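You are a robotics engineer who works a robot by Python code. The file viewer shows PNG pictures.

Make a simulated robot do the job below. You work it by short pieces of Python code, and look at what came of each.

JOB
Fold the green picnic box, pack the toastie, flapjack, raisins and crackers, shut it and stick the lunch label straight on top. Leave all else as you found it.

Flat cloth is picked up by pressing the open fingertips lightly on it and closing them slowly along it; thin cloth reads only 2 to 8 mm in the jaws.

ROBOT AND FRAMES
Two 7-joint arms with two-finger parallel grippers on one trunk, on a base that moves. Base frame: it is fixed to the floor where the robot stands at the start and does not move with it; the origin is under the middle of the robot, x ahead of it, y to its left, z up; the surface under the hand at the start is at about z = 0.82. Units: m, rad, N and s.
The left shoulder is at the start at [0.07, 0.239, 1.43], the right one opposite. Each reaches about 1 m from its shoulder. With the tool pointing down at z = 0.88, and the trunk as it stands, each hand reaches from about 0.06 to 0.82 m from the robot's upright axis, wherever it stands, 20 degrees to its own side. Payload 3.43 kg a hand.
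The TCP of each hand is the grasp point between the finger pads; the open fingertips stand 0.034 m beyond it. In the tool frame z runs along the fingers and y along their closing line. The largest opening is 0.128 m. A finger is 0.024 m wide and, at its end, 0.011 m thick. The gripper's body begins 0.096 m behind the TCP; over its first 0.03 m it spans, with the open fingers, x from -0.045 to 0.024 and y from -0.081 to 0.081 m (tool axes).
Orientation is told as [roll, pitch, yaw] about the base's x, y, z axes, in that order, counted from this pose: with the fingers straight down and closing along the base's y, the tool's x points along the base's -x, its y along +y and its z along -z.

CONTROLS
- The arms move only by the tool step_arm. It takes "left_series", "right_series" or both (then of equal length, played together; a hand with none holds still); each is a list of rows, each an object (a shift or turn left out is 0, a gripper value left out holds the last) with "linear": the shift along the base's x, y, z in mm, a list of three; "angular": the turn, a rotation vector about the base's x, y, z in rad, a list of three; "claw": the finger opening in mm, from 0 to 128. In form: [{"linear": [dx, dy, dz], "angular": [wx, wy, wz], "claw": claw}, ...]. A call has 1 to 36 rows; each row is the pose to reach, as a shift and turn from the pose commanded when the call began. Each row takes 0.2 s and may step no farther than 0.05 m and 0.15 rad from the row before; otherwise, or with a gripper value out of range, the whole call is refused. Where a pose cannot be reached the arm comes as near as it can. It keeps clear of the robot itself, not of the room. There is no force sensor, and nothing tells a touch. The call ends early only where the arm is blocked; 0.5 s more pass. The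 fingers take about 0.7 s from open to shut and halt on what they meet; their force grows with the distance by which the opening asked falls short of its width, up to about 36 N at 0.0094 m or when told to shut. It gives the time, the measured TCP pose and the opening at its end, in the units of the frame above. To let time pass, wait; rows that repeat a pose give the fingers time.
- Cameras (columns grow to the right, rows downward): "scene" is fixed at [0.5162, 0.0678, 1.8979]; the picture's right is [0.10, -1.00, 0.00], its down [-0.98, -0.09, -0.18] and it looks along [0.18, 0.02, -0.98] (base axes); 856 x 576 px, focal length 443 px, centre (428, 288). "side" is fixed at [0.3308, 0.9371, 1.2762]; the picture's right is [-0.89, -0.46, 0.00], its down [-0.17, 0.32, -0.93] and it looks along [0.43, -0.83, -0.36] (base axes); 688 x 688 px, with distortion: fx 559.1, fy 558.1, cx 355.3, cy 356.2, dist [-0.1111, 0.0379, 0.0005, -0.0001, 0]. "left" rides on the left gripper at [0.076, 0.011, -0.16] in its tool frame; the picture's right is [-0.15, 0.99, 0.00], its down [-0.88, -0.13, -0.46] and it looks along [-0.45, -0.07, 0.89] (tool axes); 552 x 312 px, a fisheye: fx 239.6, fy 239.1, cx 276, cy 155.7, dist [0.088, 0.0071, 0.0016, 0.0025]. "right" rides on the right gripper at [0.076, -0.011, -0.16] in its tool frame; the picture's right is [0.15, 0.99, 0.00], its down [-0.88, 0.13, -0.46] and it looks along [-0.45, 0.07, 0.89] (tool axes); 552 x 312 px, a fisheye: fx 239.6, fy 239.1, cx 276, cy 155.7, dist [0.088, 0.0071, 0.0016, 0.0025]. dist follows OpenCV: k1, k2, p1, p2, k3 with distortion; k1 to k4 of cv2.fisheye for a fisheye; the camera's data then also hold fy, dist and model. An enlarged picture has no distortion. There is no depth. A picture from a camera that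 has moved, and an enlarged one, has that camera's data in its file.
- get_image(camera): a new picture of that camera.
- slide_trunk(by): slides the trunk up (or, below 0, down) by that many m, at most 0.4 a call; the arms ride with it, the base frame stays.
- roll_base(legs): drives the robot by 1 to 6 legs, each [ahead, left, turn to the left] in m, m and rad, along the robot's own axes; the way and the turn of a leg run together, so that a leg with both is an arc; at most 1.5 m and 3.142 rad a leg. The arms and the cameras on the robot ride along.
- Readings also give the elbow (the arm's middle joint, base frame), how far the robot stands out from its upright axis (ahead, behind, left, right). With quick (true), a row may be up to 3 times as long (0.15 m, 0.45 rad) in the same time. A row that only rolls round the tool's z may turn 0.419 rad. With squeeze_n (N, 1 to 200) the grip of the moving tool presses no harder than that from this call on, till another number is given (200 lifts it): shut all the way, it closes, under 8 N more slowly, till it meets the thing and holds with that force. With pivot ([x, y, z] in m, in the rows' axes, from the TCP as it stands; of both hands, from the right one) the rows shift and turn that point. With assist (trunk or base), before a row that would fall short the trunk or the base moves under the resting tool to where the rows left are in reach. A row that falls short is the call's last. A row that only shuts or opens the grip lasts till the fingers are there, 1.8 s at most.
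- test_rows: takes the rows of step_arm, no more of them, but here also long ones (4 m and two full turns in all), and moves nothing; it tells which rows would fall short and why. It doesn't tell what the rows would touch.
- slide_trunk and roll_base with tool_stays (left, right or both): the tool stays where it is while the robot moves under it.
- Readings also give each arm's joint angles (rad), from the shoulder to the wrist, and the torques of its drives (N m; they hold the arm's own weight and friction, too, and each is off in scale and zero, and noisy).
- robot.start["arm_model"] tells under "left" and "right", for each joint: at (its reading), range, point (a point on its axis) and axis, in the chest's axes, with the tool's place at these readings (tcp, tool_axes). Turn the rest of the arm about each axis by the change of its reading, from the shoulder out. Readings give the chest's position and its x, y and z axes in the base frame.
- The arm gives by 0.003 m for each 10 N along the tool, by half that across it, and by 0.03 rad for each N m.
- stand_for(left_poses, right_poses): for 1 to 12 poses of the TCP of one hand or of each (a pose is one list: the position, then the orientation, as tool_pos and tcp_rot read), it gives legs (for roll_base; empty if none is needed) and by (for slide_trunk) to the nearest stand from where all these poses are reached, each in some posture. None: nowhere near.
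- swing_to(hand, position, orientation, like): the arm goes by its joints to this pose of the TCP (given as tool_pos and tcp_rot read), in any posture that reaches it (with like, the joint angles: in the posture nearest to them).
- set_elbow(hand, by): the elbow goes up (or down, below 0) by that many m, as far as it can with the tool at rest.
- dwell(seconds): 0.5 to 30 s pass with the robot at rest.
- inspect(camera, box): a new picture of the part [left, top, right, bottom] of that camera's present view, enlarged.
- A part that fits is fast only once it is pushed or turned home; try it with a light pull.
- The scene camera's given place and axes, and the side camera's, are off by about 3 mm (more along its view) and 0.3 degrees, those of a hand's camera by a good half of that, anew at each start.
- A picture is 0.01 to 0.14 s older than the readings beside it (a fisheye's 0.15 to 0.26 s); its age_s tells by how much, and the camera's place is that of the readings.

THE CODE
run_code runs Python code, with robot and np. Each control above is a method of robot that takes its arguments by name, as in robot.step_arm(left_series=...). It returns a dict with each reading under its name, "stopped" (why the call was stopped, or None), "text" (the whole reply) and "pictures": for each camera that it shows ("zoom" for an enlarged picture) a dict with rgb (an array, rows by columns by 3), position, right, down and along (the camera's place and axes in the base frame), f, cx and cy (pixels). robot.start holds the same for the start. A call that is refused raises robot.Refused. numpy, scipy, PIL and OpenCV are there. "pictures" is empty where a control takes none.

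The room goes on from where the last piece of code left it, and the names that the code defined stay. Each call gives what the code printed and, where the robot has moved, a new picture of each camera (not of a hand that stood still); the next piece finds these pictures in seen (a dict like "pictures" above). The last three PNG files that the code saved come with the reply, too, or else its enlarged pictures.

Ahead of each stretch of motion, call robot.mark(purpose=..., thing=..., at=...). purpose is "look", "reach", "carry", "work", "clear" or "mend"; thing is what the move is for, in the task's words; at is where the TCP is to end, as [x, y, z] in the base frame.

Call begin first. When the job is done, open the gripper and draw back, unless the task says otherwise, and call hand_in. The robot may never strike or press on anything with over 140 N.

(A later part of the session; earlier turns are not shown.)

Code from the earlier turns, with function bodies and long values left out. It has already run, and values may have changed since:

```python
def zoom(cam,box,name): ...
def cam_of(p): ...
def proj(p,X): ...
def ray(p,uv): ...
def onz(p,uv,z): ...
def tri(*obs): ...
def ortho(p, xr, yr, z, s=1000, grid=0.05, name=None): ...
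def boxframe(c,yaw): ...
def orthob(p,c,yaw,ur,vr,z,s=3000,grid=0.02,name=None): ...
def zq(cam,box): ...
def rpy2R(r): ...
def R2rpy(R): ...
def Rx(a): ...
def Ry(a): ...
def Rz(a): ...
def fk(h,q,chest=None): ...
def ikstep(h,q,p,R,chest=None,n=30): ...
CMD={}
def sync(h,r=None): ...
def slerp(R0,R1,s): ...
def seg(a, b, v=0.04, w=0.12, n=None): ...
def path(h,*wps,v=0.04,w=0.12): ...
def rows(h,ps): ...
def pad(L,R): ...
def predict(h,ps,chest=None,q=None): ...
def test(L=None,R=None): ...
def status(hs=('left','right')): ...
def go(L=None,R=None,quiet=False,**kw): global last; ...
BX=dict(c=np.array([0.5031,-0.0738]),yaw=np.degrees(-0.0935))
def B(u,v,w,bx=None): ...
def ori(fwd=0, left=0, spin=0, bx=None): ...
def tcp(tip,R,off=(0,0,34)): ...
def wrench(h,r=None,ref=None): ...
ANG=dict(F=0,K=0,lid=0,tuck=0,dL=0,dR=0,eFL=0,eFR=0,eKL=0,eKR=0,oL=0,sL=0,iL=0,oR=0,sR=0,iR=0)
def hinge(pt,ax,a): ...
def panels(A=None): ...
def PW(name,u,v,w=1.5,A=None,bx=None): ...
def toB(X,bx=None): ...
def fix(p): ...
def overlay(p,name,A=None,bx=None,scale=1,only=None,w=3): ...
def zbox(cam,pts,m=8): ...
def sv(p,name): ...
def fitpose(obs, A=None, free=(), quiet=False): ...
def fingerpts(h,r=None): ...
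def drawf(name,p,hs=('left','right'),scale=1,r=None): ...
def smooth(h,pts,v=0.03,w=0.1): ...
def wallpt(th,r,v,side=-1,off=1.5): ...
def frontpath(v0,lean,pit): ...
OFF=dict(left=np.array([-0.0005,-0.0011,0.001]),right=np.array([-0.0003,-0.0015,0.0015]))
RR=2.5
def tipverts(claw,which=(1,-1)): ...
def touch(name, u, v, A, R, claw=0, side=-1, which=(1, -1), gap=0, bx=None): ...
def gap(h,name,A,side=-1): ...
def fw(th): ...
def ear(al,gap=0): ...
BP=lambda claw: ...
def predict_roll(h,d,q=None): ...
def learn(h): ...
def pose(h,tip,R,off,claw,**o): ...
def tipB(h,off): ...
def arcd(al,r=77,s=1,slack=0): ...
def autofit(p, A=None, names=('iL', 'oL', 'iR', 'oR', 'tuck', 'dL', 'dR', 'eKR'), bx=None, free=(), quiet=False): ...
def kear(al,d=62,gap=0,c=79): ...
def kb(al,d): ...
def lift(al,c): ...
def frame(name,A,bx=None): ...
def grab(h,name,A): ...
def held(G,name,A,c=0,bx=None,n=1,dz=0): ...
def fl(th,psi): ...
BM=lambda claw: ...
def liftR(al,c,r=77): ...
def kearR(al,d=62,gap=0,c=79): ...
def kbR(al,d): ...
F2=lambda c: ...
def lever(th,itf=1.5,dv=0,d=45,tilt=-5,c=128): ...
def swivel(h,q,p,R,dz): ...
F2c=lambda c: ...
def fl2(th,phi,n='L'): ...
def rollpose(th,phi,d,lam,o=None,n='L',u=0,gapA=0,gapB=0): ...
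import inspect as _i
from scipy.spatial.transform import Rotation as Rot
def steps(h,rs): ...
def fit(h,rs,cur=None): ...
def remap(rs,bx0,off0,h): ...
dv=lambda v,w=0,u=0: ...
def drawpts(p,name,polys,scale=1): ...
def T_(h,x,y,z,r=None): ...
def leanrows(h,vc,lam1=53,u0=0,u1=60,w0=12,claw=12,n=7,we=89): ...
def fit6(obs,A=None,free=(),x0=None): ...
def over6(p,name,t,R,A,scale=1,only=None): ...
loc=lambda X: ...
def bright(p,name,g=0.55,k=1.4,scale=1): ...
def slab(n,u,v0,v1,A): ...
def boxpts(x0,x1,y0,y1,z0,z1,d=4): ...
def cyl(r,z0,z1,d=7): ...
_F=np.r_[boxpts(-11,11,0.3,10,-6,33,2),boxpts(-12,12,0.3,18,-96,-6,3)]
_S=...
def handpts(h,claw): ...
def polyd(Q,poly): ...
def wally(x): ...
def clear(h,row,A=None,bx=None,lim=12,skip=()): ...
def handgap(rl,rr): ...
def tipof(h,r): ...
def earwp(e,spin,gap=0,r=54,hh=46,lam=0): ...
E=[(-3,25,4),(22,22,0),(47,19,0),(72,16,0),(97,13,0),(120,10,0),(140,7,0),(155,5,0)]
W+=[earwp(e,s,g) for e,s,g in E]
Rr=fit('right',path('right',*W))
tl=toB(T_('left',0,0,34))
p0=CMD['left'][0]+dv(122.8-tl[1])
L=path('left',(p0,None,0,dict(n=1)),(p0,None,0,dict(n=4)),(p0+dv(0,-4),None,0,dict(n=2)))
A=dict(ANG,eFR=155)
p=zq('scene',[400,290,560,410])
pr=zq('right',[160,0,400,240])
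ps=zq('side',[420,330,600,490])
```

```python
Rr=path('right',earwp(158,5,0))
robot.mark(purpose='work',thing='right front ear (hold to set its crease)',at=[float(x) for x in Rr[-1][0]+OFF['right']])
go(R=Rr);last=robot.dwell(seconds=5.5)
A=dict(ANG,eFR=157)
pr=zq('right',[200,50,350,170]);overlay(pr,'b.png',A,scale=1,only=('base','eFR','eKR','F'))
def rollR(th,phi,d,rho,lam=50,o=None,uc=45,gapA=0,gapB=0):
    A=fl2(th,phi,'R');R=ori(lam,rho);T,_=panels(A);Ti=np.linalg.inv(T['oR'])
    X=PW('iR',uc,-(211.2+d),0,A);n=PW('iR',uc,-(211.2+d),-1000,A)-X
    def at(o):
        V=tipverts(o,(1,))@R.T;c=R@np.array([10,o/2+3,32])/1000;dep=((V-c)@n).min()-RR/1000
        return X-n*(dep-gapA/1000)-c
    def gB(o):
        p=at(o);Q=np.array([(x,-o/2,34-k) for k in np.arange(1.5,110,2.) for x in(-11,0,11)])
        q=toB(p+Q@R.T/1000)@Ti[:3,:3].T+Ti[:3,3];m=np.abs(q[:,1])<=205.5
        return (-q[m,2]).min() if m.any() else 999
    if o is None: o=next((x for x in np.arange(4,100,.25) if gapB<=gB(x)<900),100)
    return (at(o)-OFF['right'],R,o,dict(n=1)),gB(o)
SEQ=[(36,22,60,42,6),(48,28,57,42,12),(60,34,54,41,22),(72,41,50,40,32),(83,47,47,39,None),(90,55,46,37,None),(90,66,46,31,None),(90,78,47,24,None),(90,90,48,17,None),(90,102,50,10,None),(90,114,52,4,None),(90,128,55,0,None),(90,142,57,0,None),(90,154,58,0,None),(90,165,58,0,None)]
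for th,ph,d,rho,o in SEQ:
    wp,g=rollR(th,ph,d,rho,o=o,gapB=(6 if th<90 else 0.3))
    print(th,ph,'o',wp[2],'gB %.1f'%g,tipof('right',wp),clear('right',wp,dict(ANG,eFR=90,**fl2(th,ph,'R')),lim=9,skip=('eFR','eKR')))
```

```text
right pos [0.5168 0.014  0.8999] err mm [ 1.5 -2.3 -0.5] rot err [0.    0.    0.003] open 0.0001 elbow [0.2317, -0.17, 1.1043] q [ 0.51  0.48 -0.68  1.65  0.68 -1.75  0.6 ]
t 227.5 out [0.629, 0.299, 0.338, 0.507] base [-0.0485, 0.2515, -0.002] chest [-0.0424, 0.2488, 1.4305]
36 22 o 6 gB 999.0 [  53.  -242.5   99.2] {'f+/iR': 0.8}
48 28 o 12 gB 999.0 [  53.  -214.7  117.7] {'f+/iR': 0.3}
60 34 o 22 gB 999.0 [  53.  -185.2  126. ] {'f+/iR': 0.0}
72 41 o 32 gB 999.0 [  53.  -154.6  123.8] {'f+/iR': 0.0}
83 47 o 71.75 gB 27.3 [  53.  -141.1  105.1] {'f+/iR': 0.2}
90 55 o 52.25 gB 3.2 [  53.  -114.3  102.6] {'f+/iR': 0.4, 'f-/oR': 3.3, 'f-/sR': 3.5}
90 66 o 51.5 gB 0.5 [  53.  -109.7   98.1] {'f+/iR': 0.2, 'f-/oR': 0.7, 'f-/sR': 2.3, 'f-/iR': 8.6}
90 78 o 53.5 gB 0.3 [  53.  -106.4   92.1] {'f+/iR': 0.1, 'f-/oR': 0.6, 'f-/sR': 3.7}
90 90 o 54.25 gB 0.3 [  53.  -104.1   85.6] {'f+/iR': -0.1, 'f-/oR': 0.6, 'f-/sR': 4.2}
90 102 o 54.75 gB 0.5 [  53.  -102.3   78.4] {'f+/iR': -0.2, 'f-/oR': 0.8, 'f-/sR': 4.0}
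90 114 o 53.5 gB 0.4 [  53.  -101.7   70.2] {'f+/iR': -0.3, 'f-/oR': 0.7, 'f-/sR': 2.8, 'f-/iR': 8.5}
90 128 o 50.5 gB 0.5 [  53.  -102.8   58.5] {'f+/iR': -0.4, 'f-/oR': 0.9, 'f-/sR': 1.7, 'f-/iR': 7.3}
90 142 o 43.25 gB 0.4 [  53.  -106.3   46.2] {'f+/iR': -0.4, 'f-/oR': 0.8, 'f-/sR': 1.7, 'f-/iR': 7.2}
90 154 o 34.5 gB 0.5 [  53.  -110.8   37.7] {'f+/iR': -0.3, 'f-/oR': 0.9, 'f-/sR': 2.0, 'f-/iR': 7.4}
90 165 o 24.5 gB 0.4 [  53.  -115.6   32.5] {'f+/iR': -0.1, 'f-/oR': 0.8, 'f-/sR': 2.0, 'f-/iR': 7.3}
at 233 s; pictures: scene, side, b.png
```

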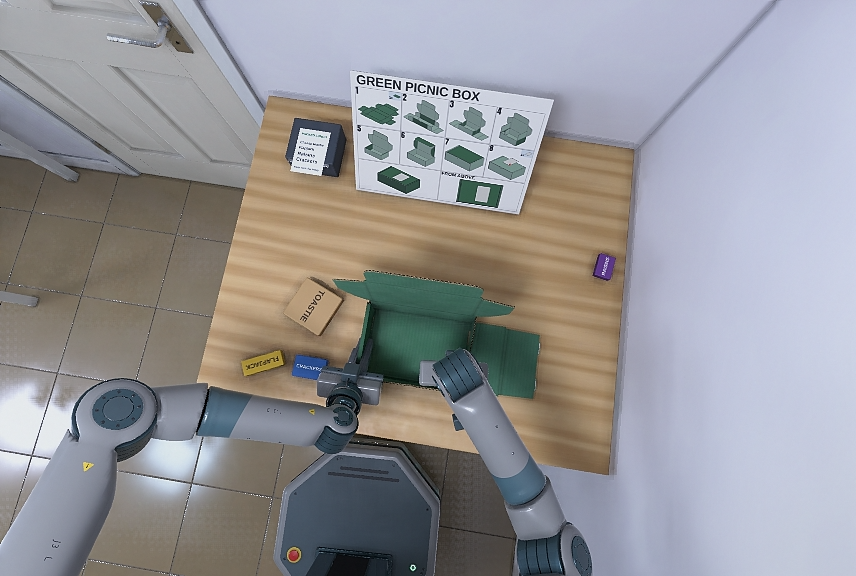

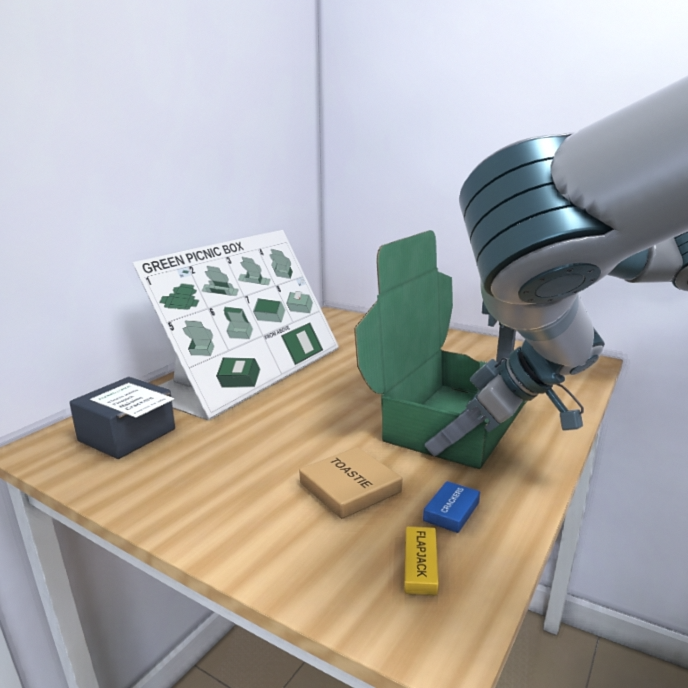

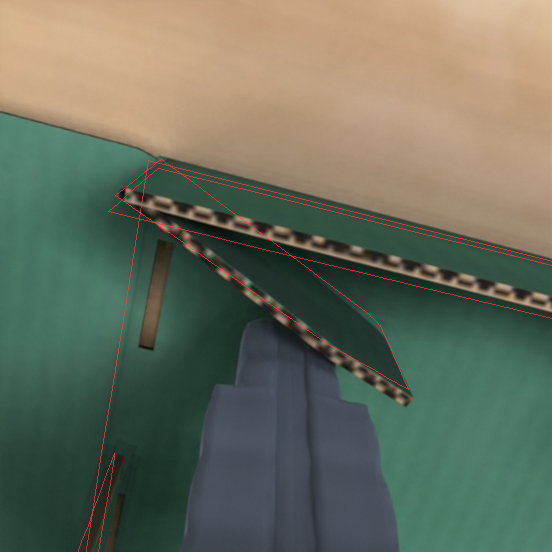

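```python
ANG.update(F=86,eFR=90);learn('right');OFF['right']=np.array([0.001,-0.0012,-0.0005])
def tiltrow(row,g,h='left',piv=(0,127.5,0),dw=0):
    Rg=Rz(BX['yaw'])@Rx(g)@Rz(-BX['yaw']);c=B(*piv)
    return (c+Rg@(row[0]+OFF[h]-c)-OFF[h]+[0,0,dw/1000],Rg@row[1],row[2])
OFF['left']=np.array([0.0024,-0.0018,0.0]);L0=[CMD['left'][0]+dv(0,3.2),CMD['left'][1],0]
W=[earwp(130,4,0),earwp(102,3,0),earwp(75,2,2)]
tips=[(-30,-178,54),(-16,-204,63),(0,-230,70),(16,-256,73),(30,-281,72),(42,-303,62),(50,-313,42),(53,-309,23),(53,-293,19.5)]
Ra,Rb=ori(0,0,2),ori(50,42)
rv=Rot.from_matrix(Rb@Ra.T).as_rotvec()
for k,t_ in enumerate(tips):
    W.append(pose('right',B(*t_),Rot.from_rotvec(rv*min(1,(k+1)/8)).as_matrix()@Ra,(0,0,34),4,n=1))
Rr=fit('right',path('right',*W));print(len(Rr),len(W),steps('right',Rr))
L=path('left',(CMD['left'][0],None,0,dict(n=6)),tiltrow(L0,-5)+(dict(n=3),))
for i,r_ in enumerate(Rr):
    print(tipof('right',r_),clear('right',r_,dict(ANG,eFR=[130,102][i] if i<2 else 90)))
test(L,Rr);q=predict('right',Rr)
SEQ=[(36,22,60,42,6),(48,28,57,43,14),(60,34,54,44,26),(72,41,50,45,40),(83,47,47,45,54),(90,55,46,44,None),(90,66,46,36,None),(90,78,47,28,None),(90,90,48,20,None),(90,102,50,12,None),(90,114,52,5,None),(90,128,55,0,None),(90,142,57,0,None),(90,154,58,0,None),(90,165,58,0,None)]
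Q_=[]
for th,ph,d,rho,o in SEQ:
    wp,g=rollR(th,ph,d,rho,o=o,gapB=0.3);Q_.append(wp[:3])
    print(th,ph,'o',wp[2],'gB %.1f'%g,tipof('right',wp),clear('right',wp,dict(ANG,**fl2(th,ph,'R')),lim=6,skip=('eFR','eKR')))
predict('right',Q_,q=q)
```

```text
12 12 [(np.float64(25.6), 0.017), (np.float64(24.7), 0.017), (np.float64(29.1), 0.017), (np.float64(28.2), 0.142), (np.float64(31.6), 0.142), (np.float64(31.5), 0.142), (np.float64(30.8), 0.142), (np.float64(29.0), 0.142), (np.float64(28.2), 0.142), (np.float64(26.4), 0.142), (np.float64(23.1), 0.142), (np.float64(16.4), 0.0)]
[ -33.1 -101.1   48.5] {'f+/eFR': 0.4, 'f-/eFR': 8.8}
[ -29.3 -125.5   48.8] {'f+/eFR': 0.9, 'f-/eFR': 11.0}
[ -37.2 -153.5   48.2] {}
[ -30. -178.   54.] {}
[ -16. -204.   63.] {}
[  -0. -230.   70.] {}
[  16. -256.   73.] {}
[  30. -281.   72.] {'wrist/WALL': 49}
[  42. -303.   62.] {'body/WALL': 50, 'wrist/WALL': 15}
[  50. -313.   42.] {'body/WALL': 37, 'wrist/WALL': -4}
[  53. -309.   23.] {'body/WALL': 40, 'wrist/WALL': -4, 'f-/table': 9.2}
[  53.  -293.    19.5] {'wrist/WALL': 12, 'f-/table': 5.7, 'f-/iR': 6.4}
n rows 12 every row is in reach
left pred q [ 1.09  0.17 -2.07  1.56  0.22 -1.15  2.03] err 0.0002 elbow end [0.393  0.5313 1.2191] y range 0.51 0.531
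right pred q [ 0.09  0.55  0.04  1.18  1.61 -0.71 -0.45] err 0.0001 elbow end [ 0.0866 -0.2154  1.0694] y range -0.281 -0.175
right pred q [ 0.09  0.55  0.04  1.18  1.61 -0.71 -0.45] err 0.0001 elbow end [ 0.0866 -0.2154  1.0694] y range -0.281 -0.175
36 22 o 6 gB 999.0 [  53.  -242.5   99.2] {'f+/iR': 0.8}
48 28 o 14 gB 999.0 [  53.  -215.4  116.8] {'f+/iR': 0.3}
60 34 o 26 gB 999.0 [  53.  -186.1  123.8] {'f+/iR': 0.0}
72 41 o 40 gB 999.0 [  53.  -156.2  119.2] {'f+/iR': 0.1}
83 47 o 54 gB 999.0 [  53.  -132.1  107.6] {'f+/iR': 0.4}
90 55 o 54.5 gB 0.4 [  53.  -113.4   98.7] {'f+/iR': 0.2, 'f-/oR': 0.5, 'f-/sR': 5.2}
90 66 o 54.75 gB 0.4 [  53.  -110.1   94.8] {'f+/iR': 0.1, 'f-/oR': 0.6, 'f-/sR': 5.8}
90 78 o 55.75 gB 0.5 [  53.  -106.9   89.5] {'f+/iR': -0.0, 'f-/oR': 0.7}
90 90 o 55.5 gB 0.5 [  53.  -104.5   83.8] {'f+/iR': -0.1, 'f-/oR': 0.8}
90 102 o 55.0 gB 0.3 [  53.  -102.5   77.3] {'f+/iR': -0.2, 'f-/oR': 0.6, 'f-/sR': 4.7}
90 114 o 53.75 gB 0.5 [  53.  -101.9   69.6] {'f+/iR': -0.3, 'f-/oR': 0.9, 'f-/sR': 3.4}
90 128 o 50.5 gB 0.5 [  53.  -102.8   58.5] {'f+/iR': -0.4, 'f-/oR': 0.9, 'f-/sR': 1.7}
90 142 o 43.25 gB 0.4 [  53.  -106.3   46.2] {'f+/iR': -0.4, 'f-/oR': 0.8, 'f-/sR': 1.7}
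90 154 o 34.5 gB 0.5 [  53.  -110.8   37.7] {'f+/iR': -0.3, 'f-/oR': 0.9, 'f-/sR': 2.0}
90 165 o 24.5 gB 0.4 [  53.  -115.6   32.5] {'f+/iR': -0.1, 'f-/oR': 0.8, 'f-/sR': 2.0}
right pred q [ 0.06  0.26 -0.24  1.69 -0.04 -0.87  0.4 ] err 0.0001 elbow end [ 0.0797 -0.094   1.0173] y range -0.243 -0.089
at 233 s; pictures: scene, side
```

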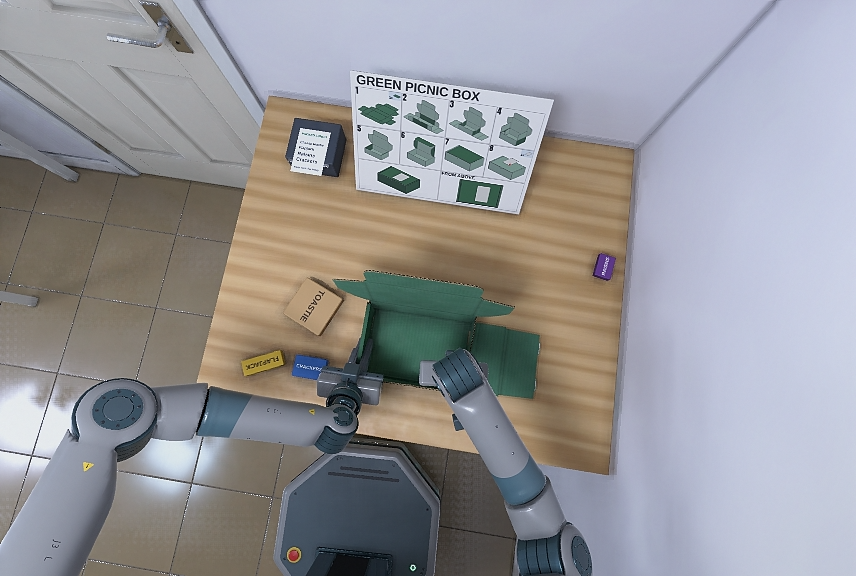

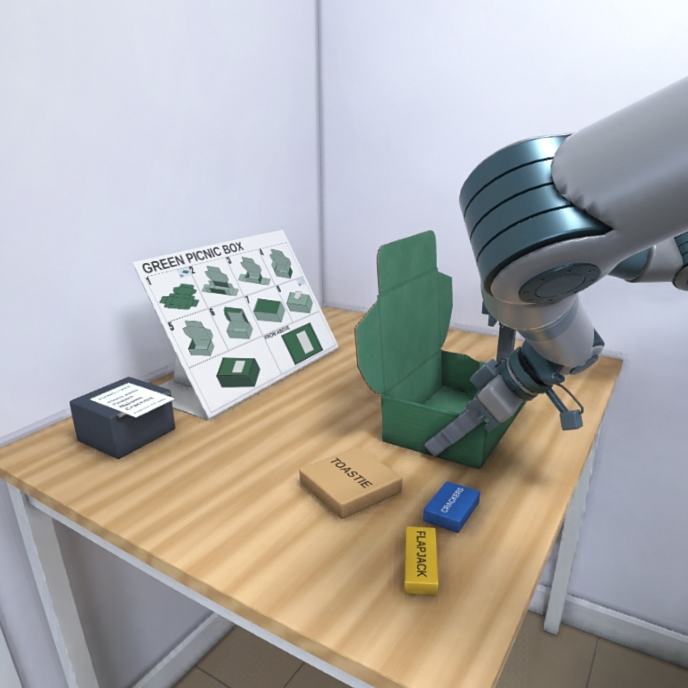

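```python
BXa=dict(BX)
def bxmove(f,dyaw=-11,dy=0.016,dx=0.012):
    piv=B(0,123,0,BXa)[:2];yaw=BXa['yaw']+dyaw*f
    return dict(c=piv+np.array([dx,dy])*f-(Rz(yaw)@np.array([0,0.123,0]))[:2],yaw=yaw)
BXb=bxmove(1);print(BXb)
def carry(row,h,bx0,bx1,g=0,dw=0):
    Rl=Rz(-bx0['yaw'])@row[1];pl_=toB(row[0]+OFF[h],bx0);c=np.array([0,127.5,0])
    q=c+Rx(g)@(pl_-c)+[0,0,dw]
    return (B(*q,bx=bx1)-OFF[h],Rz(bx1['yaw'])@Rx(g)@Rl,row[2])
fs=[0,0,0,0.0,0.15,0.4,0.65,0.88,1,1,1,1];gs=[0,0,0,0.1,0.3,0.55,0.8,1,1,1,1,1]
W=[earwp(130,4,0),earwp(102,3,0),earwp(75,2,2)];WL=[(CMD['left'][0],None,0,dict(n=3))]
tips=[(-30,-178,55),(-16,-204,66),(0,-230,73),(16,-256,75),(30,-281,73),(42,-303,62),(50,-313,42),(53,-309,23),(53,-295,19.5)]
Ra,Rb=ori(0,0,2),ori(50,42,bx=BXb)
rv=Rot.from_matrix(Rb@Ra.T).as_rotvec();print(np.linalg.norm(rv))
for k,t_ in enumerate(tips):
    b_=bxmove(fs[k+3])
    W.append(pose('right',B(*t_,bx=b_),Rot.from_rotvec(rv*min(1,(k+1)/8)).as_matrix()@Ra,(0,0,34),4,n=1))
    WL.append(carry(L0,'left',BXa,b_,-5*gs[k+3],2*min(1,gs[k+3]*3))+(dict(n=1),))
Rr=fit('right',path('right',*W));L=fit('left',path('left',*WL));print(len(Rr),len(L))
for i,r_ in enumerate(Rr):
    b_=bxmove(fs[min(i,11)]);print(np.round(toB(r_[0]+OFF['right']+r_[1]@[0,0,.034],b_),1),clear('right',r_,dict(ANG,eFR=[130,102][i] if i<2 else 90),bx=b_),handgap(L[min(i,len(L)-1)],r_))
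test(L,Rr);q=predict('right',Rr)
print(np.round(Rr[-1][0],3),np.round(L[-1][0],3))
```

```text
{'c': array([0.5565, 0.1129]), 'yaw': np.float64(-13.376040081742186)}
1.2063901254491323
20 12
[ -33.1 -101.1   48.5] {'f+/eFR': 0.4, 'f-/eFR': 8.8} 98
[ -29.3 -125.5   48.8] {'f+/eFR': 0.9, 'f-/eFR': 11.0} 122
[ -37.2 -153.5   48.2] {} 146
[ -33.6 -165.7   51.5] {} 163
[ -22.9 -181.3   55. ] {} 187
[  -6.8 -197.5   60.4] {} 214
[  10.8 -212.9   66. ] {} 240
[  26.1 -226.7   69.4] {} 264
[  35.8 -238.7   73. ] {} 282
[  37.2 -249.5   73.9] {} 296
[  38.6 -260.5   75. ] {} 310
[  38.5 -271.4   73.9] {} 322
[  38.3 -282.4   73. ] {} 335
[  40.2 -292.6   67.4] {} 347
[  42. -303.   62.] {} 359
[  46.  -307.9   52. ] {} 365
[  50. -313.   42.] {'wrist/WALL': 48} 371
[  51.5 -310.9   32.5] {} 371
[  53. -309.   23.] {'f-/table': 9.2} 370
[  53.  -295.    19.5] {'f-/table': 5.7, 'f-/iR': 7.7} 356
n rows 20 every row is in reach
left pred q [ 1.14  0.25 -2.12  1.59  0.17 -0.95  1.94] err 0.0002 elbow end [0.3987 0.5666 1.2407] y range 0.51 0.567
right pred q [-0.17  0.64 -0.1   1.52  1.35 -0.31  0.06] err 0.0001 elbow end [-0.0071 -0.2452  1.0845] y range -0.288 -0.175
right pred q [-0.17  0.64 -0.1   1.52  1.35 -0.31  0.06] err 0.0001 elbow end [-0.0071 -0.2452  1.0845] y range -0.288 -0.175
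[ 0.51  -0.193  0.856] [0.561 0.243 0.862]
at 233 s; pictures: scene, side
```

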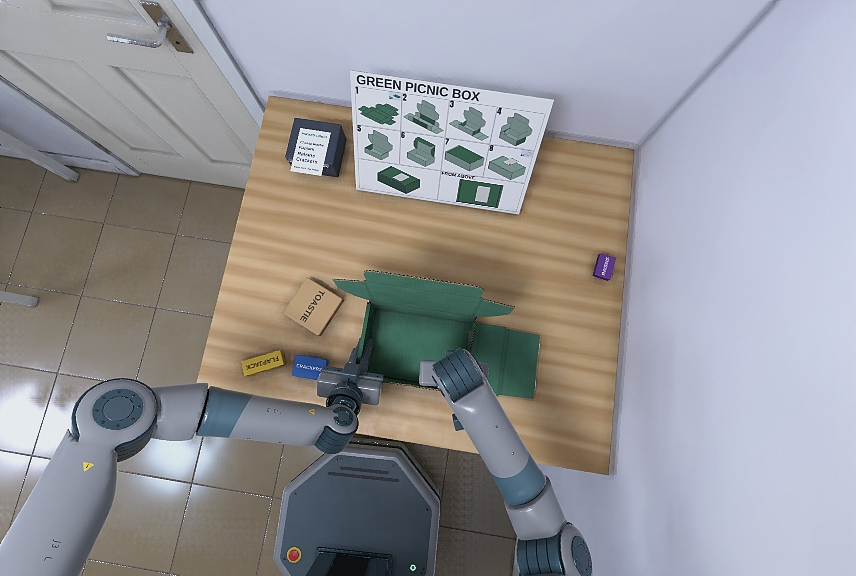

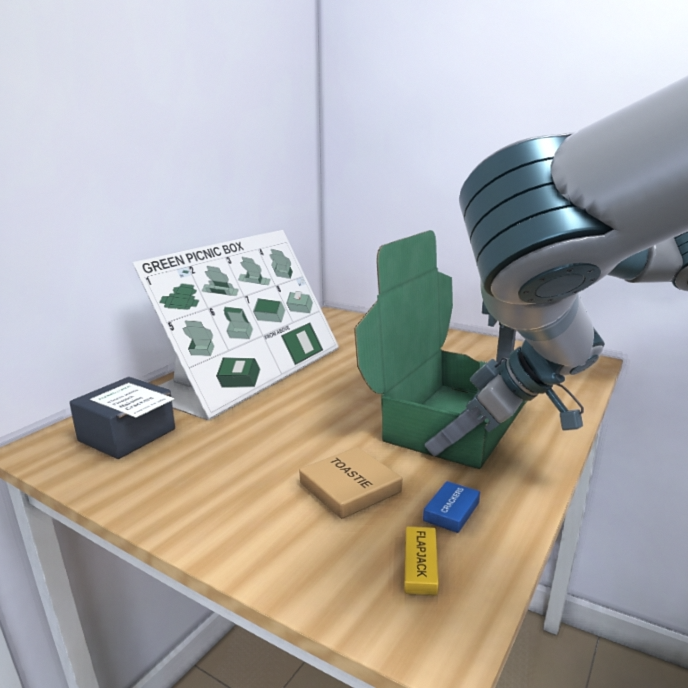

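```python
def trace(h,ps,chest=None,q=None):
    q=last[h+'_joint angles'] if q is None else q;E=[]
    for p_,R_,c in ps:
        q,e=ikstep(h,q,p_,R_,chest);E.append(fk(h,q,chest)[2][3])
    E=np.array(E);return q,E
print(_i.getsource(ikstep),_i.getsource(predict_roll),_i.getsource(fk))
def plan(dx,dy,dyaw,tips,fr,fs,gs):
    bm=lambda f:bxmove(f,dyaw,dy,dx);b1=bm(1)
    W=[earwp(130,4,0),earwp(102,3,0),earwp(75,2,2)];WL=[(CMD['left'][0],None,0,dict(n=3))]
    Ra=ori(0,0,2);rv=Rot.from_matrix(ori(50,42,bx=b1)@Ra.T).as_rotvec()
    for k,t_ in enumerate(tips):
        b_=bm(fs[k]);W.append(pose('right',B(*t_,bx=b_),Rot.from_rotvec(rv*fr[k]).as_matrix()@Ra,(0,0,34),4,n=1))
        WL.append(carry(L0,'left',BXa,b_,-5*gs[k],2*min(1,gs[k]*3))+(dict(n=1),))
    return fit('left',path('left',*WL)),fit('right',path('right',*W)),b1
tips=[(-28,-172,55),(-14,-190,64),(0,-210,70),(14,-232,73),(27,-255,74),(38,-278,72),(46,-300,62),(51,-312,42),(53,-309,23),(53,-295,19.5)]
fr=[(k+1)/9 for k in range(9)]+[1];fs=[0.03,0.15,0.33,0.53,0.73,0.9,1,1,1,1];gs=[.1,.25,.4,.6,.8,1,1,1,1,1]
for dx,dy,dyaw in((0.012,0.016,-11),(0.06,0.02,-11),(0.09,0.025,-11),(0.09,0.025,-16)):
    L,Rr,b1=plan(dx,dy,dyaw,tips,fr,fs,gs);q,E=trace('right',Rr)
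    print(dx,dy,dyaw,len(L),len(Rr),np.round(E[:,1]-wally(E[:,0]),3),np.round(q,2))
```

```text
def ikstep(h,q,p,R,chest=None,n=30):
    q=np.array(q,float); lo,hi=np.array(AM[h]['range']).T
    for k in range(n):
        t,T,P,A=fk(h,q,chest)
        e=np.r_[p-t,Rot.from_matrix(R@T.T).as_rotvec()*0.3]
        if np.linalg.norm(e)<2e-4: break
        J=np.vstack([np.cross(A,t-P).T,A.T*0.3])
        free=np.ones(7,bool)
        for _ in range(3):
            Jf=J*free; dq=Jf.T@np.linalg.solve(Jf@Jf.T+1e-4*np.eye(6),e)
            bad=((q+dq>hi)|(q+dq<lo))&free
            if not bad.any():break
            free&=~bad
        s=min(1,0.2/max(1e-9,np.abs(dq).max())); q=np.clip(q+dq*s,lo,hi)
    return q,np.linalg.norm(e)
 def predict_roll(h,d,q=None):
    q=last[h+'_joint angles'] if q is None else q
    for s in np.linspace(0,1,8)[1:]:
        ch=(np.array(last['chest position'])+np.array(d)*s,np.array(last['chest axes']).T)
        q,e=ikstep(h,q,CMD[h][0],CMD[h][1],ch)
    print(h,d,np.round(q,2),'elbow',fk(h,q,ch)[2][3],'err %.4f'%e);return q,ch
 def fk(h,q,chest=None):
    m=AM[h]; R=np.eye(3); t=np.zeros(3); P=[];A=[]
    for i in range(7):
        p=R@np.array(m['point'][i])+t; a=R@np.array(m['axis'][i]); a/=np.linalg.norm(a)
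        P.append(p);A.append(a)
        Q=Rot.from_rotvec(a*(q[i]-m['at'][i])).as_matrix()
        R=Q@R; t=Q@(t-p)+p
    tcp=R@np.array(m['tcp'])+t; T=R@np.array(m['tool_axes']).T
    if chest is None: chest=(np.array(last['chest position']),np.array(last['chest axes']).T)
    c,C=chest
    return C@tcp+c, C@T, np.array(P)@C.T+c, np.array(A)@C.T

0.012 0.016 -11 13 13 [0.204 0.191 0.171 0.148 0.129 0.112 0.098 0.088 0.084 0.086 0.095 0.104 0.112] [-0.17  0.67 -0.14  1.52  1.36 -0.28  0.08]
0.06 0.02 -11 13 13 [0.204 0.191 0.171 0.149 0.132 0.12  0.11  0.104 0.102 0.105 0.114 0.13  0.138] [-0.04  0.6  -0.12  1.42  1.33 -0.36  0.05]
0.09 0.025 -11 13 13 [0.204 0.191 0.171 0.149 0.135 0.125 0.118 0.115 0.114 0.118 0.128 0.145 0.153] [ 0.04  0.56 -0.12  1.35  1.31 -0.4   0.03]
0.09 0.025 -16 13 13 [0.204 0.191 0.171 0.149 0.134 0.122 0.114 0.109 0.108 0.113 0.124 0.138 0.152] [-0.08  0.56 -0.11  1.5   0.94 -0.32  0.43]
at 233 s; pictures: none, as the robot has not moved
```

```python
for d in((0,0.07,0),(0,0.10,0),(0,0.13,0)):
    q0,ch=predict_roll('right',d);ql,_=predict_roll('left',d)
    for dx,dy,dyaw in((0.03,0.02,-11),(0.06,0.02,-11)):
        L,Rr,b1=plan(dx,dy,dyaw,tips,fr,fs,gs);q,E=trace('right',Rr,ch,q0);q2,E2=trace('left',L,ch,ql)
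        BX.update(b1);Q_=[rollR(th,ph,dd,rho,o=o or 50)[0][:3] for th,ph,dd,rho,o in SEQ];BX.update(BXa)
        q3,E3=trace('right',Q_,ch,q)
        print('  ',dx,np.round((E[:,1]-wally(E[:,0])).min(),3),np.round(q,2),'left',np.round(q2,2),'roll',np.round((E3[:,1]-wally(E3[:,0])).min(),3),np.round(q3,2),E3[-1].round(2))
```

```text
right (0, 0.07, 0) [ 0.49  0.58 -0.63  1.62  0.74 -1.7   0.5 ] elbow [ 0.2164 -0.1408  1.1166] err 0.0001
left (0, 0.07, 0) [ 1.06 -0.03 -2.06  1.38  0.32 -1.22  1.94] elbow [0.3885 0.516  1.2106] err 0.0001
   0.03 0.141 [-0.1   0.59  0.09  1.34  1.58 -0.52 -0.28] left [ 1.12  0.11 -2.08  1.43  0.25 -0.94  1.88] roll 0.183 [ 0.01  0.23 -0.13  1.72 -0.15 -0.91  0.5 ] [ 0.06 -0.02  1.01]
   0.06 0.151 [-0.01  0.57  0.07  1.27  1.55 -0.55 -0.29] left [ 1.14  0.09 -2.07  1.34  0.3  -0.86  1.84] roll 0.193 [ 0.09  0.24 -0.15  1.64 -0.14 -0.9   0.51] [ 0.09 -0.02  1.02]
right (0, 0.1, 0) [ 0.48  0.62 -0.61  1.61  0.76 -1.68  0.46] elbow [ 0.2091 -0.1271  1.124 ] err 0.0002
left (0, 0.1, 0) [ 1.05 -0.09 -2.05  1.3   0.35 -1.21  1.92] elbow [0.3823 0.5176 1.2076] err 0.0000
   0.03 0.164 [-0.07  0.59  0.15  1.26  1.64 -0.6  -0.38] left [ 1.11  0.05 -2.07  1.37  0.28 -0.94  1.86] roll 0.203 [ 0.01  0.28 -0.1   1.71 -0.08 -0.88  0.48] [ 0.06 -0.01  1.02]
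   0.06 0.173 [ 0.02  0.57  0.14  1.19  1.61 -0.62 -0.39] left [ 1.12  0.03 -2.06  1.28  0.32 -0.86  1.82] roll 0.213 [ 0.08  0.29 -0.13  1.63 -0.08 -0.87  0.49] [ 0.09 -0.01  1.02]
right (0, 0.13, 0) [ 0.47  0.66 -0.59  1.58  0.79 -1.65  0.41] elbow [ 0.2023 -0.112   1.1318] err 0.0000
left (0, 0.13, 0) [ 1.03 -0.16 -2.04  1.21  0.37 -1.2   1.9 ] elbow [0.3739 0.5186 1.2051] err 0.0000
   0.03 0.187 [-0.03  0.59  0.21  1.18  1.68 -0.67 -0.47] left [ 1.1  -0.02 -2.06  1.3   0.31 -0.94  1.84] roll 0.228 [ 0.01  0.33 -0.08  1.69 -0.02 -0.86  0.46] [0.06 0.   1.02]
   0.06 0.197 [ 0.06  0.58  0.19  1.09  1.65 -0.69 -0.48] left [ 1.11 -0.03 -2.05  1.2   0.35 -0.86  1.79] roll 0.238 [ 0.08  0.33 -0.11  1.61 -0.02 -0.85  0.47] [0.09 0.   1.03]
at 233 s; pictures: none, as the robot has not moved
```

```python
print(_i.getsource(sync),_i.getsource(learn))
robot.mark(purpose='reach',thing='right side wall of the green picnic box (base steps left to keep the elbow off the room wall)',at=[float(x) for x in last['right_tool_pos']])
last=robot.roll_base(legs=[[0,0.11,0]],tool_stays='both')
print(last['stopped'],last['text'][-400:]);status()
for h in('left','right'):
    c=CMD[h][2];sync(h);CMD[h][2]=c;OFF[h]=np.zeros(3)
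A=dict(ANG,eFR=155)
p=zq('scene',[330,260,560,410]);overlay(p,'a.png',A)
ps=zq('side',[340,330,540,490]);overlay(ps,'b.png',A)
print(toB(T_('left',0,0,34)))
```

```text
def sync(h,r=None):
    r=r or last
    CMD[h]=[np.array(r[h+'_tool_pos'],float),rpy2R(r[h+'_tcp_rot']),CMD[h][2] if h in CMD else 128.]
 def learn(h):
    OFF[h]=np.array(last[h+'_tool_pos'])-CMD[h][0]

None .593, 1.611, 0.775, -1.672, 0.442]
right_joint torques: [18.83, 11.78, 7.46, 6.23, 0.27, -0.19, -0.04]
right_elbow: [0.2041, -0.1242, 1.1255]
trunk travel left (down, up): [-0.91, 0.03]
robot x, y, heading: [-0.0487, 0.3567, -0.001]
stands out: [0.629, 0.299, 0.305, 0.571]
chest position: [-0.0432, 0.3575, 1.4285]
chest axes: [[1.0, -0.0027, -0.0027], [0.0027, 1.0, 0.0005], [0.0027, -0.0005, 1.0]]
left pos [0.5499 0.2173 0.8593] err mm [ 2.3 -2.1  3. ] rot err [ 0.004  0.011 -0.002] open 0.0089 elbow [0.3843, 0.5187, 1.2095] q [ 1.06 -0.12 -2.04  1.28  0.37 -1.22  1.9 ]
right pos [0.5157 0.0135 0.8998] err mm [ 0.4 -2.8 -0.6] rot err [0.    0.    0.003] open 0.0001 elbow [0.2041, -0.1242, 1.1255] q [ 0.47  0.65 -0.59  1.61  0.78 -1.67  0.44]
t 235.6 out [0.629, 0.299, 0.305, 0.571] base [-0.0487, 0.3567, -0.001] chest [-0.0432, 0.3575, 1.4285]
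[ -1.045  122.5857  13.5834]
at 236 s; pictures: scene, side, a.png, b.png
```

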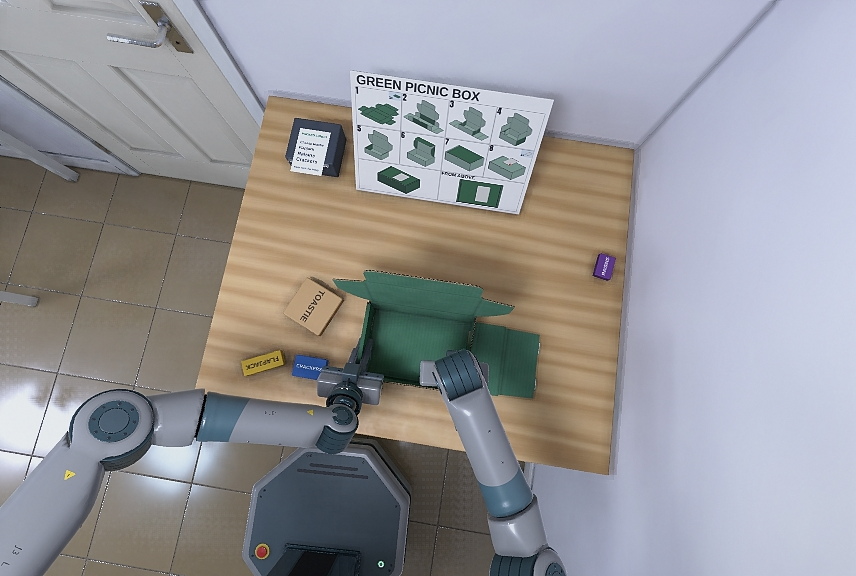

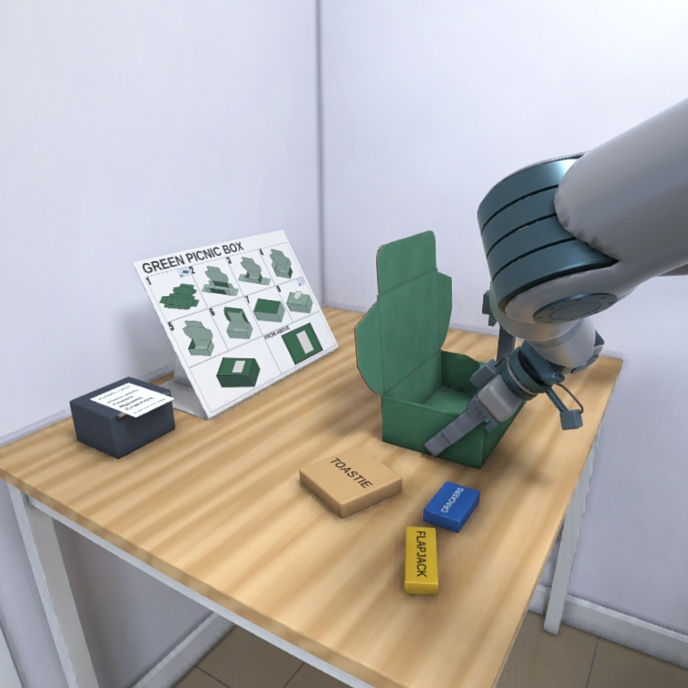

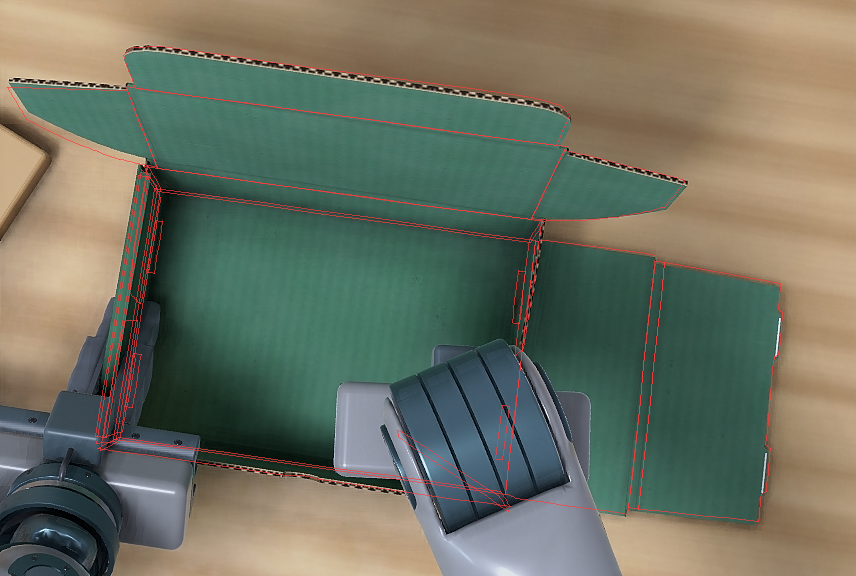

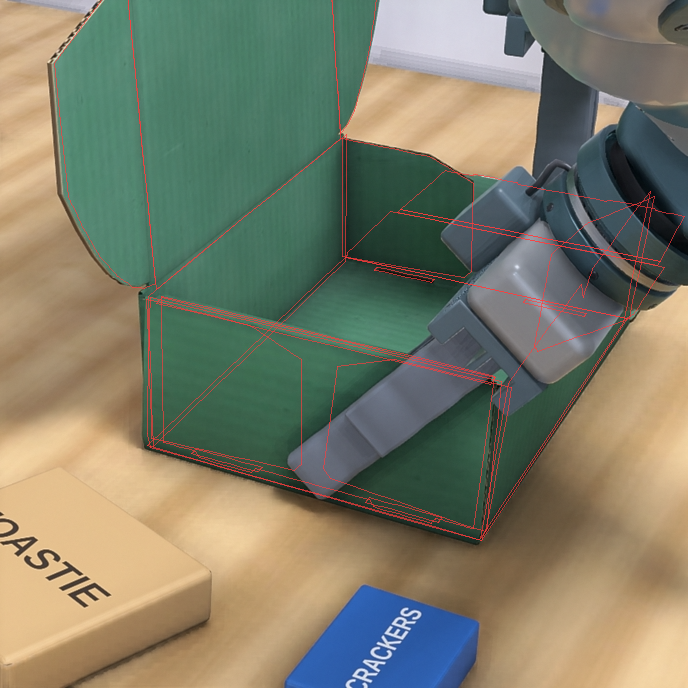

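```python
L0=[CMD['left'][0]+dv(0,1.5),CMD['left'][1],0]
L,Rr,BXb=plan(0.05,0.02,-11,tips,fr,fs,gs);print(BXb,len(L),len(Rr))
q,E=trace('right',Rr);print(np.round(E[:,1]-wally(E[:,0]),3))
for r_ in Rr[-4:]: print(clear('right',r_,ANG,bx=BXb))
test(L,Rr)
robot.mark(purpose='reach',thing='right side wall of the green picnic box',at=[float(x) for x in Rr[-2][0]])
ok=go(L=L[:-1],R=Rr[:-1])
BX.update(BXb)
p=zq('scene',[330,240,600,430]);sv(p,'a.png')
pr=zq('right',[150,20,400,230]);sv(pr,'b.png')
ps=zq('side',[320,310,540,490]);sv(ps,'c.png')
print(toB(T_('left',0,0,34)),toB(T_('right',0,0,34)))
```

```text
{'c': array([0.5945, 0.1169]), 'yaw': np.float64(-13.376040081742186)} 13 13
[0.252 0.243 0.227 0.208 0.196 0.186 0.18  0.177 0.179 0.189 0.211 0.243 0.248]
{}
{}
{'f-/table': 9.2}
{'f-/table': 5.7, 'f-/iR': 7.7}
n rows 13 every row is in reach
left pred q [ 1.12  0.02 -2.05  1.28  0.35 -0.89  1.8 ] err 0.0002 elbow end [0.4012 0.5728 1.2299] y range 0.517 0.573
right pred q [ 0.    0.58  0.16  1.18  1.62 -0.64 -0.41] err 0.0002 elbow end [ 0.0537 -0.1209  1.0722] y range -0.194 -0.121
left pos [0.6011 0.2454 0.8641] err mm [-0.2  0.2  1. ] rot err [-0.002 -0.001 -0.001] open 0.0089 elbow [0.3996, 0.5784, 1.2293] q [ 1.12  0.02 -2.04  1.3   0.33 -0.9   1.8 ]
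right pos [ 0.5473 -0.2038  0.8622] err mm [1.5 0.3 3.2] rot err [-0.002  0.002  0.003] open 0.0041 elbow [0.0525, -0.1216, 1.0752] q [-0.    0.58  0.2   1.18  1.62 -0.68 -0.42]
t 239.4 out [0.682, 0.299, 0.309, 0.677] base [-0.0487, 0.3565, -0.001] chest [-0.0417, 0.356, 1.4307]
[ -1.2512 124.0263  18.5266] [  54.2591 -308.279    26.0763]
at 239 s; pictures: scene, right, left, side, a.png, b.png, c.png
```

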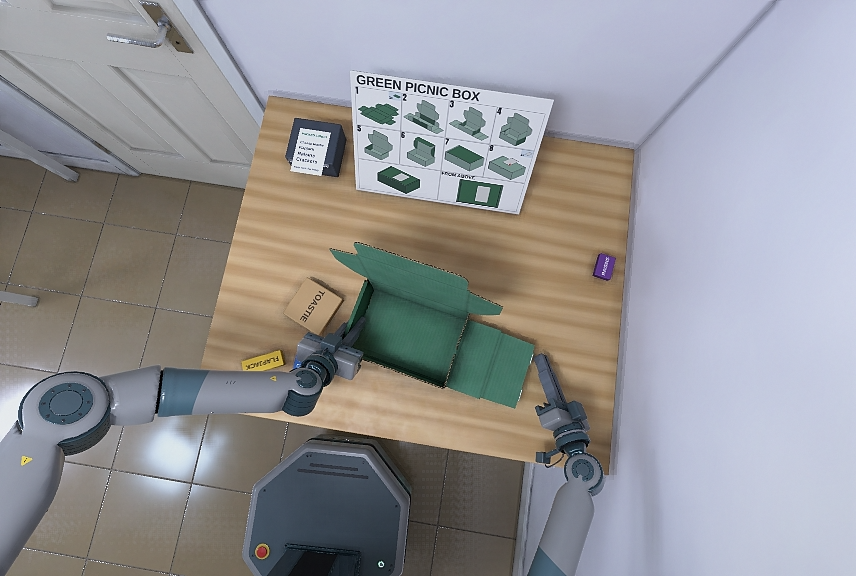

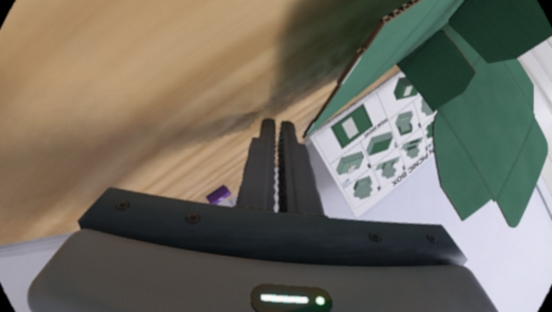

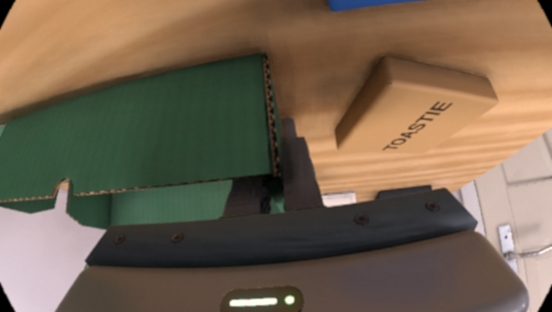

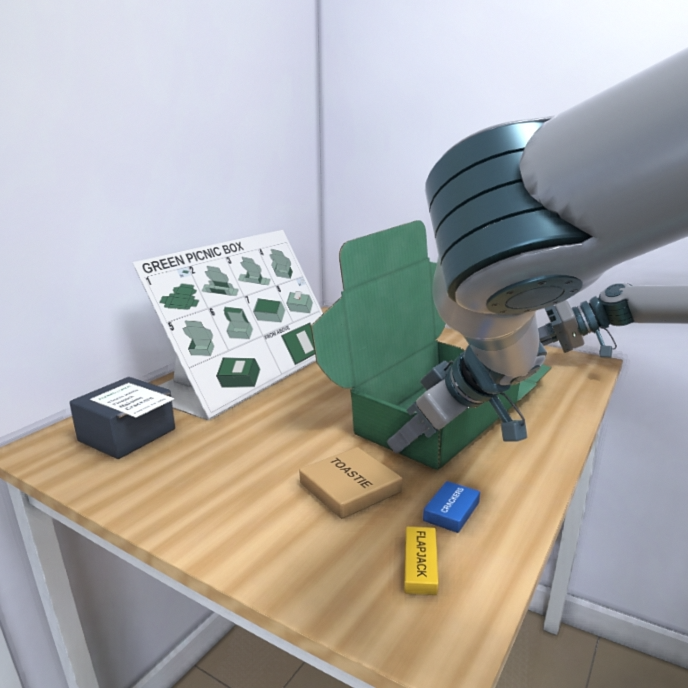

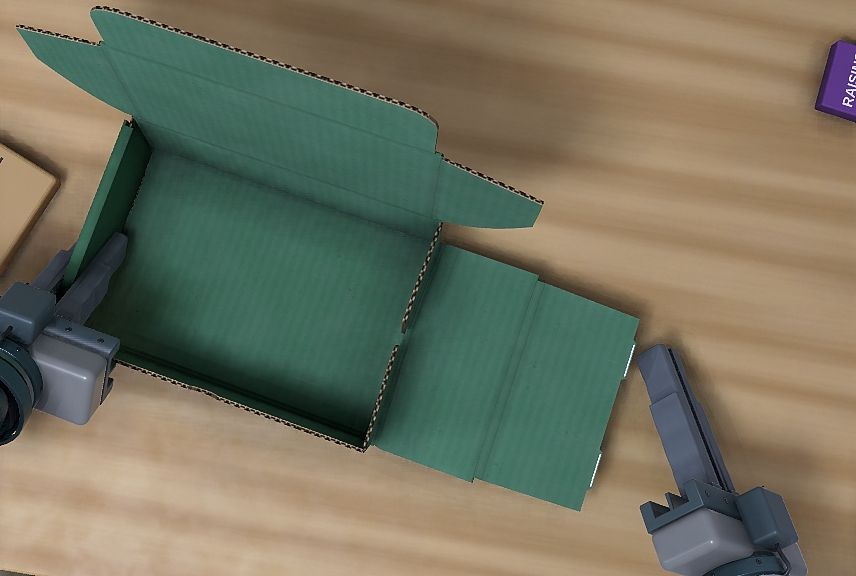

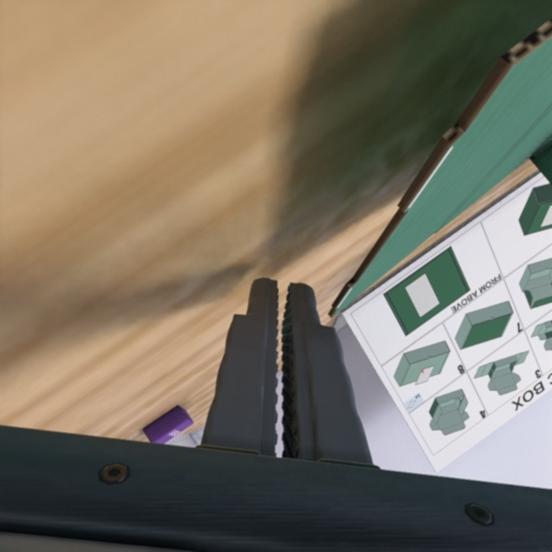

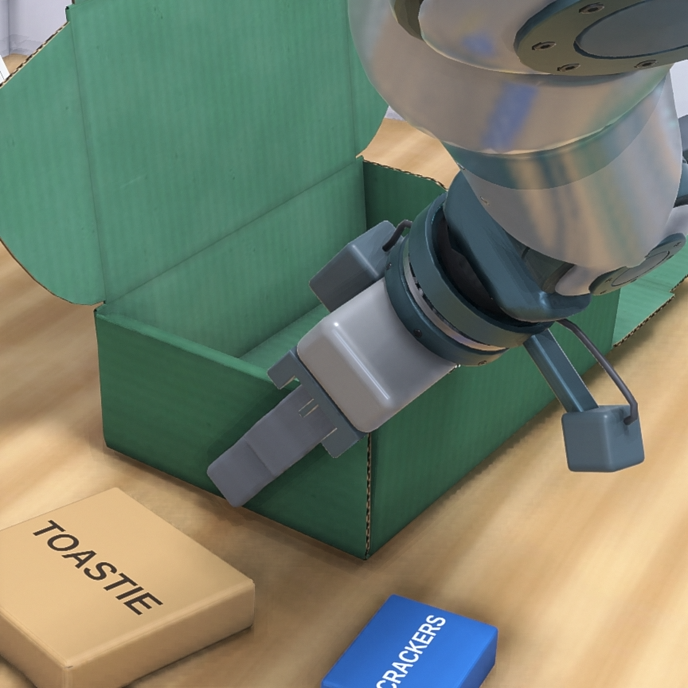

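```python
obs=[(p,'iR',76,-287.3,3,639,319),(p,'iR',-76,-287.3,3,581,511),(p,'oR',83,-204.7,3,538,274),(p,'oR',-83,-204.7,3,472,482),(pr,'iR',76,-287.3,1.5,332,316),(pr,'iR',28,-287.3,1.5,402,208),(pr,'iR',-28,-287.3,1.5,452,134),
 (ps,'oL',83,204.7,0,96,312),(ps,'oL',-81,126,0,366,558),(ps,'oL',81,126,0,107,447),(ps,'K',160,-123.2,3,362,158),(p,'F',-160,-123.2,1.5,365,450),(p,'eFR',-142,-200.2,1.5,396,346),(p,'eKR',142,-200.2,1.5,404,332)]
t6,R6,a=fit6(obs,free=('oR','F','eFR','eKR','K'))
T,_=panels(a)
for n,u,v in(('iR',45,-290.3),('iR',-76,-287.3),('base',80,-126),('base',-80,-126),('base',80,126),('base',-80,126)):
    print(n,u,v,np.round(toB(t6+R6@(T[n]@[u,v,0,1])[:3]/1000),1))
```

```text
[591.9 125.6 836.5  -3.4  -0.8 -13.9   0.3  92.2  89.4  87.6  84.2] ('oR', 'F', 'eFR', 'eKR', 'K') res [ 7.2  8.7  7.5  8.   6.4 25.  13.1  1.2  1.5  1.5  2.4  4.1  0.5  2.2]
iR 45 -290.3 [  37.4 -282.4   35.3]
iR -76 -287.3 [ -83.5 -278.2   33.5]
base 80 -126 [  74.1 -118.7   25.3]
base -80 -126 [ -85.8 -117.2   23.1]
base 80 126 [ 76.7 132.8  10.3]
base -80 126 [-83.2 134.3   8.1]
at 239 s; pictures: none, as the robot has not moved
```

```python
obs[5]=(pr,'iR',-28,-287.3,1.5,402,208);obs[6]=(pr,'iR',-59,-287.3,1.5,452,134)
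t6,R6,a=fit6(obs,free=('oR','F','eFR','eKR','K'))
T,_=panels(a)
for n,u,v in(('iR',45,-290.3),('iR',-76,-287.3),('base',80,-126),('base',-80,-126),('base',80,126),('base',-80,126)):
    print(n,u,v,np.round(toB(t6+R6@(T[n]@[u,v,0,1])[:3]/1000),1))
```

```text
[594.4 120.  835.   -4.2  -0.4 -13.5   0.6  87.9  92.1  90.4  87.6] ('oR', 'F', 'eFR', 'eKR', 'K') res [1.5 0.6 0.7 0.4 1.3 0.6 0.9 1.2 0.3 0.5 3.5 0.3 0.3 3.2]
iR 45 -290.3 [  43.5 -286.5   38.5]
iR -76 -287.3 [ -77.5 -283.3   37.5]
base 80 -126 [  78.9 -122.8   25. ]
base -80 -126 [ -81.1 -122.5   23.9]
base 80 126 [ 79.4 128.5   6.5]
base -80 126 [-80.6 128.8   5.5]
at 239 s; pictures: none, as the robot has not moved
```

```python
learn('right');OFF['right'][2]=0.002
Lflat=carry(L0,'left',BXa,BXb,0,-6.5)
BX['c']=B(-0.5,1.2,0)[:2];ANG.update(eFR=92,eKR=90.4,F=87,K=87)
Rb=ori(50,42)
W=[pose('right',B(53,-287,20),Rb,(0,0,34),4,n=1),pose('right',B(53,-281,34),Rb,(0,0,34),4,n=1),pose('right',B(53,-265,66),Rb,(0,0,34),4,n=1)]
SEQ=[(36,22,59,42,6),(48,28,56,43,14),(60,34,53,44,26),(72,41,50,45,40),(83,47,47,45,54),(90,55,46,44,None),(90,66,46,36,None),(90,78,47,28,None),(90,90,48,20,None),(90,102,50,12,None),(90,114,52,5,None),(90,128,55,0,None),(90,142,57,0,None),(90,154,58,0,None),(90,165,58,0,None)]
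W+=[rollR(th,ph,d,rho,o=o)[0] for th,ph,d,rho,o in SEQ[:3]]
Rr=fit('right',path('right',*W));L=fit('left',path('left',(CMD['left'][0],None,0,dict(n=1)),Lflat+(dict(n=3),)))
print(steps('right',Rr));q,E=trace('right',Rr);print(np.round(E[:,1]-wally(E[:,0]),3))
robot.mark(purpose='work',thing='right side wall of the green picnic box',at=[float(x) for x in Rr[-1][0]+OFF['right']])
ok=go(L=L,R=Rr)
A=dict(ANG,**fl2(60,34,'R'))
p=zq('scene',[330,240,560,430]);overlay(p,'a.png',A)
pr=zq('right',[200,0,500,230]);overlay(pr,'b.png',A,scale=2)
ps=zq('side',[320,310,560,490]);overlay(ps,'c.png',A)
```

```text
[(np.float64(23.1), 0.0), (np.float64(15.2), 0.0), (np.float64(35.8), 0.0), (np.float64(39.7), 0.0), (np.float64(31.7), 0.017), (np.float64(29.4), 0.017)]
[0.255 0.249 0.235 0.227 0.233 0.248]
left pos [0.6018 0.2426 0.8607] err mm [1.3 0.9 6.4] rot err [-0.003  0.002  0.007] open 0.009 elbow [0.3995, 0.5596, 1.2297] q [ 1.12 -0.02 -2.06  1.26  0.37 -0.96  1.75]
right pos [ 0.5743 -0.0835  0.9551] err mm [ 1.9  0.8 -1.3] rot err [-0.001  0.003 -0.006] open 0.0256 elbow [0.0317, -0.1098, 1.0704] q [-0.05  0.56  0.1   1.66  1.06 -0.64  0.33]
t 241.7 out [0.683, 0.299, 0.306, 0.561] base [-0.0487, 0.3564, -0.001] chest [-0.0451, 0.358, 1.4314]
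at 242 s; pictures: scene, right, left, side, a.png, b.png, c.png
```

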